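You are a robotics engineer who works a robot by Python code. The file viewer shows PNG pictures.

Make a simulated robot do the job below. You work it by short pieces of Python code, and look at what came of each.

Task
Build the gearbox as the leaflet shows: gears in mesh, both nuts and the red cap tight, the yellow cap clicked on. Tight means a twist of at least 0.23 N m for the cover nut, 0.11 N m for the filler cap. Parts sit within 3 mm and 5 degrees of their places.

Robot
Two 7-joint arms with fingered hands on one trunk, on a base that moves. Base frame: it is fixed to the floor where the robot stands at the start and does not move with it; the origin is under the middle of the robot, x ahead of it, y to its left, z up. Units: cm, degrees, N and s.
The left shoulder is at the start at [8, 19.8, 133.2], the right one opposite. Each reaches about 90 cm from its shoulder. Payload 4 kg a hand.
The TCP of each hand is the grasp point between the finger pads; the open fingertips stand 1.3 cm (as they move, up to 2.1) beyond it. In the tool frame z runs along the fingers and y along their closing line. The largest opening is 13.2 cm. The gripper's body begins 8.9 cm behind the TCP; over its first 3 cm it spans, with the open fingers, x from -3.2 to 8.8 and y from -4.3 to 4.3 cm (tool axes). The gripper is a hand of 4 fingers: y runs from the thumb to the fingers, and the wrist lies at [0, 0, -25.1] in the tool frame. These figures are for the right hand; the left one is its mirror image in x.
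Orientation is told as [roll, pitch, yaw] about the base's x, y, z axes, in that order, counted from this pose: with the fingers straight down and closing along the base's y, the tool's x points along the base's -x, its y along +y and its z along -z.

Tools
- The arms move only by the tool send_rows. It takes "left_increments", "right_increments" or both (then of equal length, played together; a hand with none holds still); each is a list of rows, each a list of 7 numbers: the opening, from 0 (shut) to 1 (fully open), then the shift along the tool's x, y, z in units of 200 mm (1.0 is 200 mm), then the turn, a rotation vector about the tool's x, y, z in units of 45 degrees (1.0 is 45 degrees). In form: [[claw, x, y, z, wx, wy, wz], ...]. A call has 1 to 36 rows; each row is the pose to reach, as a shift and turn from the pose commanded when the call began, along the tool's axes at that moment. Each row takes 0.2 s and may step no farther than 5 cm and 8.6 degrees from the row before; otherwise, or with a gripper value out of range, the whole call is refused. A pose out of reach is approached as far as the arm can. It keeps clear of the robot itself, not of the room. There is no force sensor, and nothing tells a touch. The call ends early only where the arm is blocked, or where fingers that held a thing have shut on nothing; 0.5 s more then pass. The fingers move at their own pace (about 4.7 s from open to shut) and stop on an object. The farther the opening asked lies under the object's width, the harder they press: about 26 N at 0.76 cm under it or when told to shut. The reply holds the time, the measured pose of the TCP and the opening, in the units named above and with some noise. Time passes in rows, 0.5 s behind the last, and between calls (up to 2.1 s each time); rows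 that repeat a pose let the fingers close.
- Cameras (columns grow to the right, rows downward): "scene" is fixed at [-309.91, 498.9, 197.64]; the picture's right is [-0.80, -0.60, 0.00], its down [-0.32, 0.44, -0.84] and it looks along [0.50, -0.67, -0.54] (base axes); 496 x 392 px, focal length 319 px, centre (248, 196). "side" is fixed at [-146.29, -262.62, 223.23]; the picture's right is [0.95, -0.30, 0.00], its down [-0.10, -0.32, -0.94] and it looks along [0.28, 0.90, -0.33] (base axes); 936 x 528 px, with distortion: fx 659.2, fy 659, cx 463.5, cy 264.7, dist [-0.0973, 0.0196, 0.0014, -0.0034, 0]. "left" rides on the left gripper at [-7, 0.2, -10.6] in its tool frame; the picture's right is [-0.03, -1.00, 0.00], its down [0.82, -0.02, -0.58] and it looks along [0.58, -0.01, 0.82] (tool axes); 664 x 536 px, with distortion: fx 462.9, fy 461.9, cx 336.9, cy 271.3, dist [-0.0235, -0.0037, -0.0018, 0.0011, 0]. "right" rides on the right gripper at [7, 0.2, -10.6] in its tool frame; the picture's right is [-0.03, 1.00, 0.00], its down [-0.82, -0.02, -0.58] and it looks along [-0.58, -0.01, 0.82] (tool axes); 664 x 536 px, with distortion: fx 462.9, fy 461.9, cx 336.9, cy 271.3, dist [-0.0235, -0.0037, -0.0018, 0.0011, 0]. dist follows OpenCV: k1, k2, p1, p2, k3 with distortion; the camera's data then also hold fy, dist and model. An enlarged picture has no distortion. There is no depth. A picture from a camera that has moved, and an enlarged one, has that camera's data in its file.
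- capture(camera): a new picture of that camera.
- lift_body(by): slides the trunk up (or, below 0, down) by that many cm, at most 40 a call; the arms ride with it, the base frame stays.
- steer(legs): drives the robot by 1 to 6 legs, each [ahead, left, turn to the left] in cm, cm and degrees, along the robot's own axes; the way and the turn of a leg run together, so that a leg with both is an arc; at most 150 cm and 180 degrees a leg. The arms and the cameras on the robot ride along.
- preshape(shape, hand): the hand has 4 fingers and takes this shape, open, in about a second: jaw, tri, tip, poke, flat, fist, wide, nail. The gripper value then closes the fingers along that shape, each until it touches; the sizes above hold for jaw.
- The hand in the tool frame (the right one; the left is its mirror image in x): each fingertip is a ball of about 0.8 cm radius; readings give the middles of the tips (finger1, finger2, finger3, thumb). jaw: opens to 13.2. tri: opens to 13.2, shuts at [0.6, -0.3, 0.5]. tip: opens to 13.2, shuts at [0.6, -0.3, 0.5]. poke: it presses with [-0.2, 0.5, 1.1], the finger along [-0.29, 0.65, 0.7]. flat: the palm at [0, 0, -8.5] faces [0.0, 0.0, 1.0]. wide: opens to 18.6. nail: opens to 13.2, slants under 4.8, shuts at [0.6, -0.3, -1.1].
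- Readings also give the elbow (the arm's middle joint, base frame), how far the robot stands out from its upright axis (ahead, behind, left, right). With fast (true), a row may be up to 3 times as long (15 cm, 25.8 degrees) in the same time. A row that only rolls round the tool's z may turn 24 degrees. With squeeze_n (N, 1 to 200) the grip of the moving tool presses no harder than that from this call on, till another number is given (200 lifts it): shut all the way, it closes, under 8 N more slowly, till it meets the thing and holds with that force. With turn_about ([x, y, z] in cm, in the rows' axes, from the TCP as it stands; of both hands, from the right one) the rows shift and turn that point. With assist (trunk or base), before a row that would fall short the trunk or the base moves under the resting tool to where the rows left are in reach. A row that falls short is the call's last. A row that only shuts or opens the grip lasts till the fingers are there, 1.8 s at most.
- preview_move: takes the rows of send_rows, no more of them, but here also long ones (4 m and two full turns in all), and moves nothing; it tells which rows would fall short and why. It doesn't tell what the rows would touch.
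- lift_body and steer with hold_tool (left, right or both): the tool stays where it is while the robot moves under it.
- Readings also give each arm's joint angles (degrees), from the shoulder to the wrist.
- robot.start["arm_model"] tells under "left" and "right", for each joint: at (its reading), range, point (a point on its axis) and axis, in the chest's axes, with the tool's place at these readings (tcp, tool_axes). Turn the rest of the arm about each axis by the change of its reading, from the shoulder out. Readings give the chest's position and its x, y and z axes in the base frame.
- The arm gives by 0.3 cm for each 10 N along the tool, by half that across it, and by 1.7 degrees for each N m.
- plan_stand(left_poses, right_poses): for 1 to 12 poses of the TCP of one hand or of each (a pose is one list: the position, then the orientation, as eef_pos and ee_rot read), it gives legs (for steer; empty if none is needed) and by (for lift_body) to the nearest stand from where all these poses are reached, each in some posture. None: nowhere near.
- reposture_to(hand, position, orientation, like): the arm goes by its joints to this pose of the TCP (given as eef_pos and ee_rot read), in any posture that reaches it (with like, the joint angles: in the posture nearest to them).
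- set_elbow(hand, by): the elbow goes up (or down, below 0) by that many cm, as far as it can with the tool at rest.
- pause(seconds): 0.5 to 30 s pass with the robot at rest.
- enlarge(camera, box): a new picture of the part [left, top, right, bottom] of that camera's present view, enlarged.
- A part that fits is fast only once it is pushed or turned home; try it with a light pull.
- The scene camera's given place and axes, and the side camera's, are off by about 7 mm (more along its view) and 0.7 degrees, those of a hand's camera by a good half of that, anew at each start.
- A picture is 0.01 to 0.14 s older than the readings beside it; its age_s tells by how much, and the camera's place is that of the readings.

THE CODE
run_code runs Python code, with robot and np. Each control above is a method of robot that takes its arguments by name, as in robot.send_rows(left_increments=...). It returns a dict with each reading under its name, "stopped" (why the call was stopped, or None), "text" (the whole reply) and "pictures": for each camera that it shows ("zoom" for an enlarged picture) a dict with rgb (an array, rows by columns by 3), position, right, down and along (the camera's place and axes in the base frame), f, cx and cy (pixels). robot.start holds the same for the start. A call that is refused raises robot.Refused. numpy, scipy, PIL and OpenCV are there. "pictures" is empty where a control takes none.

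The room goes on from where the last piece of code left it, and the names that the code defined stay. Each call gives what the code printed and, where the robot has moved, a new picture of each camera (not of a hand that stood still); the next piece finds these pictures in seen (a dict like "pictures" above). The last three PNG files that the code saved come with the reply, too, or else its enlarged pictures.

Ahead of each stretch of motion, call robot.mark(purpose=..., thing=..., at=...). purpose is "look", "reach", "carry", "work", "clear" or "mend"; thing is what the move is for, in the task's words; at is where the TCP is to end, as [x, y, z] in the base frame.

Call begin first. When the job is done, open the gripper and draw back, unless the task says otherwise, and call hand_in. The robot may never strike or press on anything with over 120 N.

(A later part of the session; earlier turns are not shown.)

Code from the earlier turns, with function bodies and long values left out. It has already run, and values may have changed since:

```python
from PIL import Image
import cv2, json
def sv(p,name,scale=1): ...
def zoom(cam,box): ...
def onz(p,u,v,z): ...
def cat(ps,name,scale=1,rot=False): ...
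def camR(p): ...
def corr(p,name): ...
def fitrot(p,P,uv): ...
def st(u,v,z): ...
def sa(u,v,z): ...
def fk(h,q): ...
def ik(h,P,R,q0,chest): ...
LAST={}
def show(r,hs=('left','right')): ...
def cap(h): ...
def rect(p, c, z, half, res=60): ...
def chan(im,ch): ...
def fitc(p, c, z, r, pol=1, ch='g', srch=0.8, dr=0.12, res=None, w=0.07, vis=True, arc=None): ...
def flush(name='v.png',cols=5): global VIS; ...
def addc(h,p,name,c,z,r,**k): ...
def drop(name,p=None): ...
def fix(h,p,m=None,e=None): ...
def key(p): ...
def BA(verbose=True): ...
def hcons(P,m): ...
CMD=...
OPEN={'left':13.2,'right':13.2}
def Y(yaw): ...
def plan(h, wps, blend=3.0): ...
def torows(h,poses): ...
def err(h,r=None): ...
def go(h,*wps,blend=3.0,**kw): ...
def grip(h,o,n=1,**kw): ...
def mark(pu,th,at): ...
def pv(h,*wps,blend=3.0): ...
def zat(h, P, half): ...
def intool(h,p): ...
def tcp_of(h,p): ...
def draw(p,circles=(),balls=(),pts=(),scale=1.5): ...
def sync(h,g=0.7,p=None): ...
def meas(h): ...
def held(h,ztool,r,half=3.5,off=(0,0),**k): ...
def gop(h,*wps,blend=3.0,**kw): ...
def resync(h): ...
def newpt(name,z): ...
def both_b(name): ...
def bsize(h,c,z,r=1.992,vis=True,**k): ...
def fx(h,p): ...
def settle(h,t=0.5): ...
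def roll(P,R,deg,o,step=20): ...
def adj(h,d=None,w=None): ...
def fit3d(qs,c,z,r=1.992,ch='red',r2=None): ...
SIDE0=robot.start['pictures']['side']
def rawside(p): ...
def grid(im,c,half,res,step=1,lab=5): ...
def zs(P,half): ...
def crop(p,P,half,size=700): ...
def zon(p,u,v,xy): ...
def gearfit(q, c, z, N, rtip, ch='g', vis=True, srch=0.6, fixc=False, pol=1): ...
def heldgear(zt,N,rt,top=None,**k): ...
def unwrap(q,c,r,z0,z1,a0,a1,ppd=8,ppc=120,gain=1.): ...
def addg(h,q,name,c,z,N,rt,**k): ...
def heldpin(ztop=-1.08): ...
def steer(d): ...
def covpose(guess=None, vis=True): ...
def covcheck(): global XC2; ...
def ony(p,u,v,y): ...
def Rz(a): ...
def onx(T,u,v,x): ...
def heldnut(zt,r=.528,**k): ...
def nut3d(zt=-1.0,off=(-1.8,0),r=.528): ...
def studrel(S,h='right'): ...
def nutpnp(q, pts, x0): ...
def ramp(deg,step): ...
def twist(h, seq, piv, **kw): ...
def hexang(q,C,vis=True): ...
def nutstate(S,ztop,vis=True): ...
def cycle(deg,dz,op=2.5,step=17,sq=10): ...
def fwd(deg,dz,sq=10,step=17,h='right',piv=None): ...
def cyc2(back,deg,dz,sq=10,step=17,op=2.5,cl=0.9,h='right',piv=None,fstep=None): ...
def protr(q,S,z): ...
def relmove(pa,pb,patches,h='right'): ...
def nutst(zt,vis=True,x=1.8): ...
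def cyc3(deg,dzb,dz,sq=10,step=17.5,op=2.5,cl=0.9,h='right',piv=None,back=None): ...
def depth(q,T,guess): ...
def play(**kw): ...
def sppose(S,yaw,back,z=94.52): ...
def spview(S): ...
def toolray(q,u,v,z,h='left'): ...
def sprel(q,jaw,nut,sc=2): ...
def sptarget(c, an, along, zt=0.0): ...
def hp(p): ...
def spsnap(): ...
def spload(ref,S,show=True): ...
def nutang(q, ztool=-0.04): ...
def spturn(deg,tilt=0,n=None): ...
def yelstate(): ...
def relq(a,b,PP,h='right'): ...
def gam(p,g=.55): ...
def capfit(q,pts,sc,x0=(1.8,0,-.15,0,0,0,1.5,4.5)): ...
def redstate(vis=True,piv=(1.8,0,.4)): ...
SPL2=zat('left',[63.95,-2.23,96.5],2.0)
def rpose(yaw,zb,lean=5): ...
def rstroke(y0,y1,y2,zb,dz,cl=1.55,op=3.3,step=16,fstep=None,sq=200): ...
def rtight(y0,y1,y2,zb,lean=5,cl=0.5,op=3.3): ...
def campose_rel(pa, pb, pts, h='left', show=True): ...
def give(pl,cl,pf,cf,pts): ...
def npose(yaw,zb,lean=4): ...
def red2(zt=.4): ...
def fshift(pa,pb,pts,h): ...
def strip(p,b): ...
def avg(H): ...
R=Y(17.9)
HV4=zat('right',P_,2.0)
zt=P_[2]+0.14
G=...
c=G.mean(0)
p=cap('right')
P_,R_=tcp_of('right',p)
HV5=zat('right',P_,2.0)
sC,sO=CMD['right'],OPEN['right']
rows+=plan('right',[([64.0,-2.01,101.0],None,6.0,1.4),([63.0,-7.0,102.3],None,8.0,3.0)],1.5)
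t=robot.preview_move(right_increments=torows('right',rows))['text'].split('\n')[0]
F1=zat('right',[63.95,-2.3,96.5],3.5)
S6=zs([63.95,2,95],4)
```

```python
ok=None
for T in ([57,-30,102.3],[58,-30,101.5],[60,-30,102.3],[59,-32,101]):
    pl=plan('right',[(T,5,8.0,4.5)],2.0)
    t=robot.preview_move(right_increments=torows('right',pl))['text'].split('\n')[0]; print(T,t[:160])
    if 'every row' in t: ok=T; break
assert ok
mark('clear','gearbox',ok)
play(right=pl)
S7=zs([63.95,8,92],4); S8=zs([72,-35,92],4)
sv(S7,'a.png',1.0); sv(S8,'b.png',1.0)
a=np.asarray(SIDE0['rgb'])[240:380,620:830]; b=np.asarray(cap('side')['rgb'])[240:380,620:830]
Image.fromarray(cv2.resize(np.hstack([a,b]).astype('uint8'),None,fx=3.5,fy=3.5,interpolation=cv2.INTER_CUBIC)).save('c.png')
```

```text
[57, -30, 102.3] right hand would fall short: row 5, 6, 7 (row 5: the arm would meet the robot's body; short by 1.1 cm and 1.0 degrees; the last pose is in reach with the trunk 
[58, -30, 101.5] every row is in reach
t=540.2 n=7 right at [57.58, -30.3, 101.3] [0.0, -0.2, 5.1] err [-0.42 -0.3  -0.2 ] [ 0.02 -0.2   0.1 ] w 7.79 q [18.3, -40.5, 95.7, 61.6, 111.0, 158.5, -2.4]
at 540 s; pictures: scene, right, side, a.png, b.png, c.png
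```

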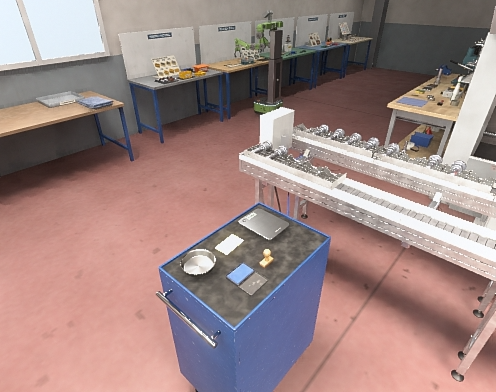

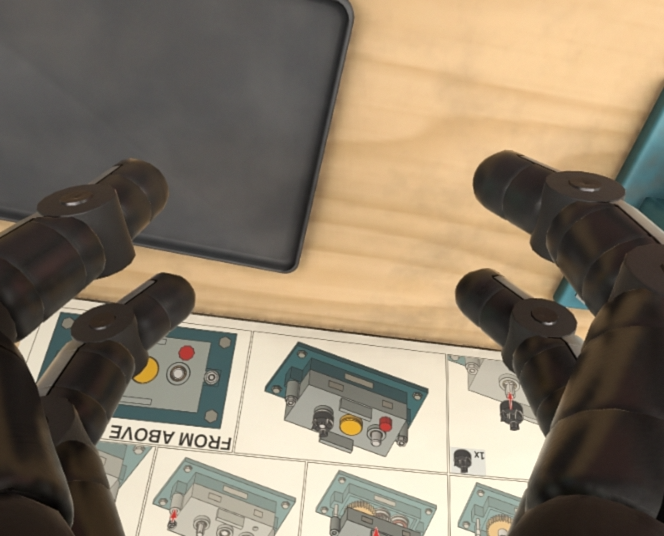

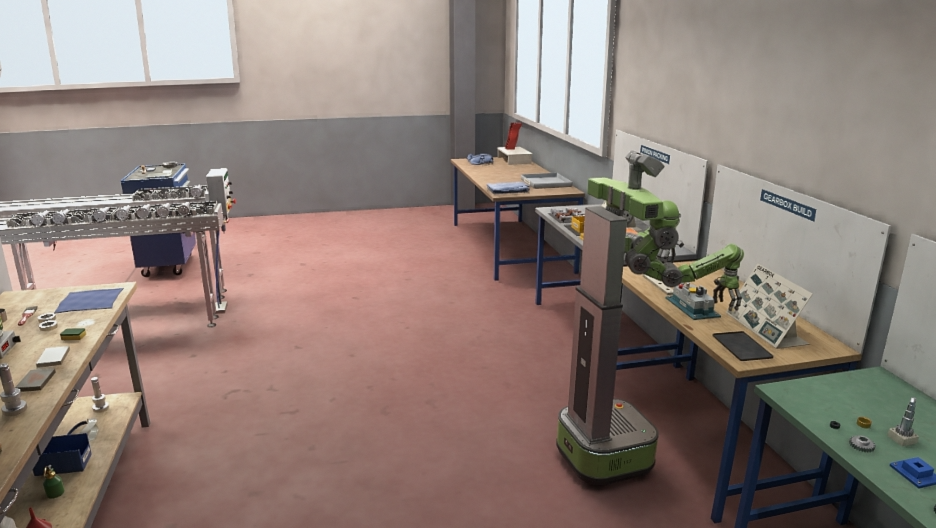

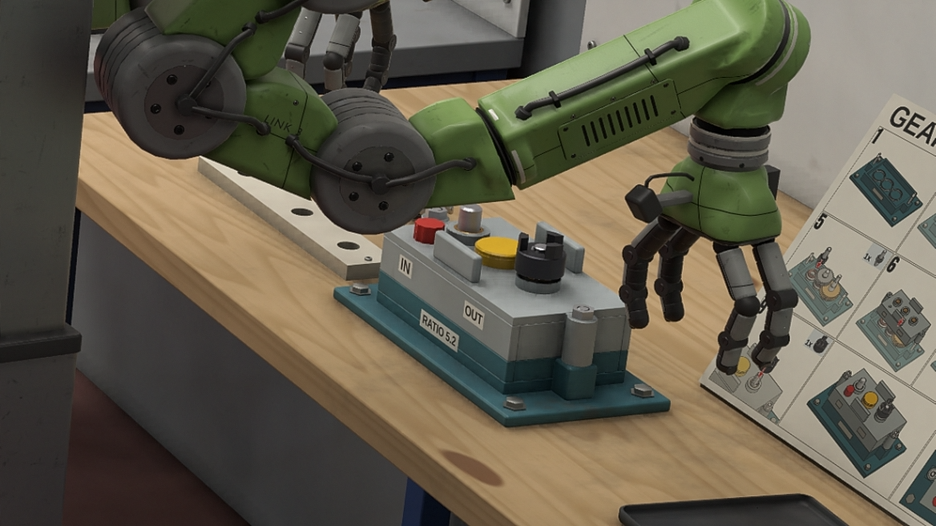

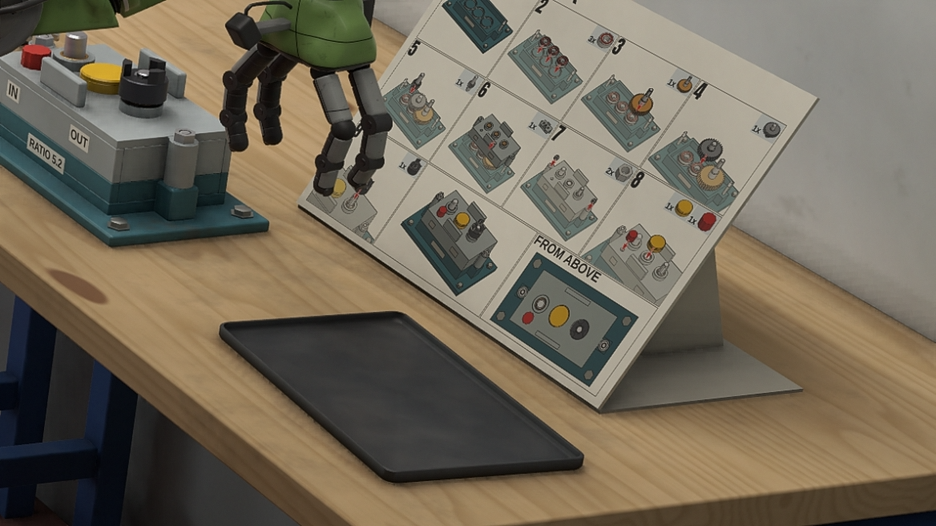

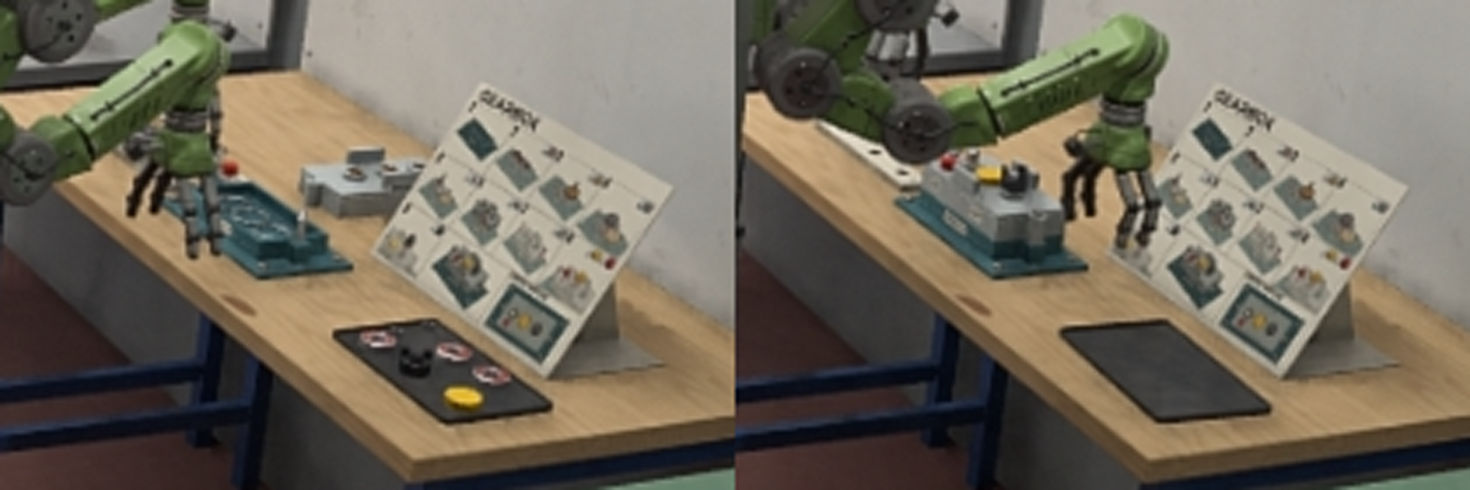

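```python
L=zoom('right',[262,335,432,472]); Image.fromarray(np.asarray(L['rgb'])[::-1,::-1].astype('uint8')).save('a.png')
sv(cap('left'),'b.png',1.0)
s0=fix('side',SIDE0)
for (a,b) in [((333,331),(1061-735,328)),((552,405),(1271-735,408)),((447,420),(1160-735,418)),((437,319),(1167-735,321))]:
    A=onz(s0,620+a[0]/3.5,240+a[1]/3.5,86); B=onz(s0,620+b[0]/3.5,240+b[1]/3.5,86); print(B-A,np.linalg.norm(B-A))
```

```text
[-0.33  1.11  0.  ] 1.160500106551326
[-2.64  0.03  0.  ] 2.6391864391055724
[-2.37  1.38  0.  ] 2.748147610944323
[-1.13 -0.3   0.  ] 1.1663174054398517
at 540 s; pictures: a.png, b.png
```

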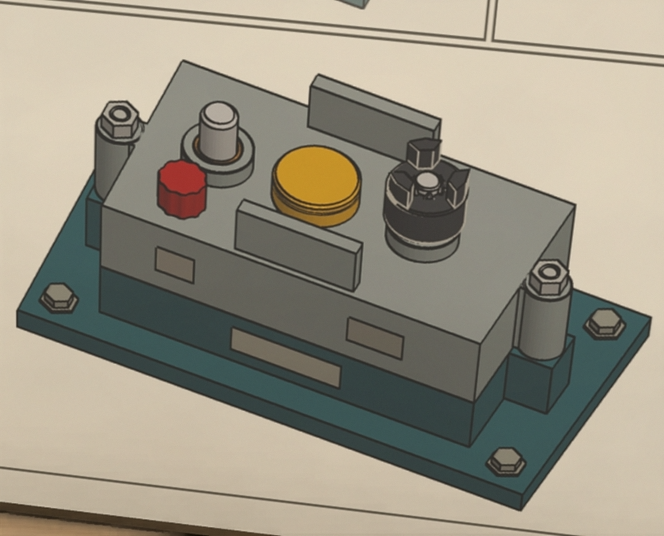

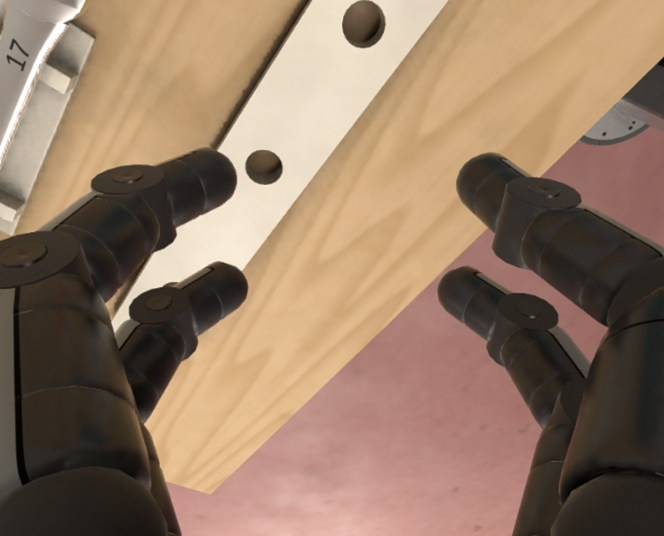

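Request:
hand_in()

```text
Handed in.
```

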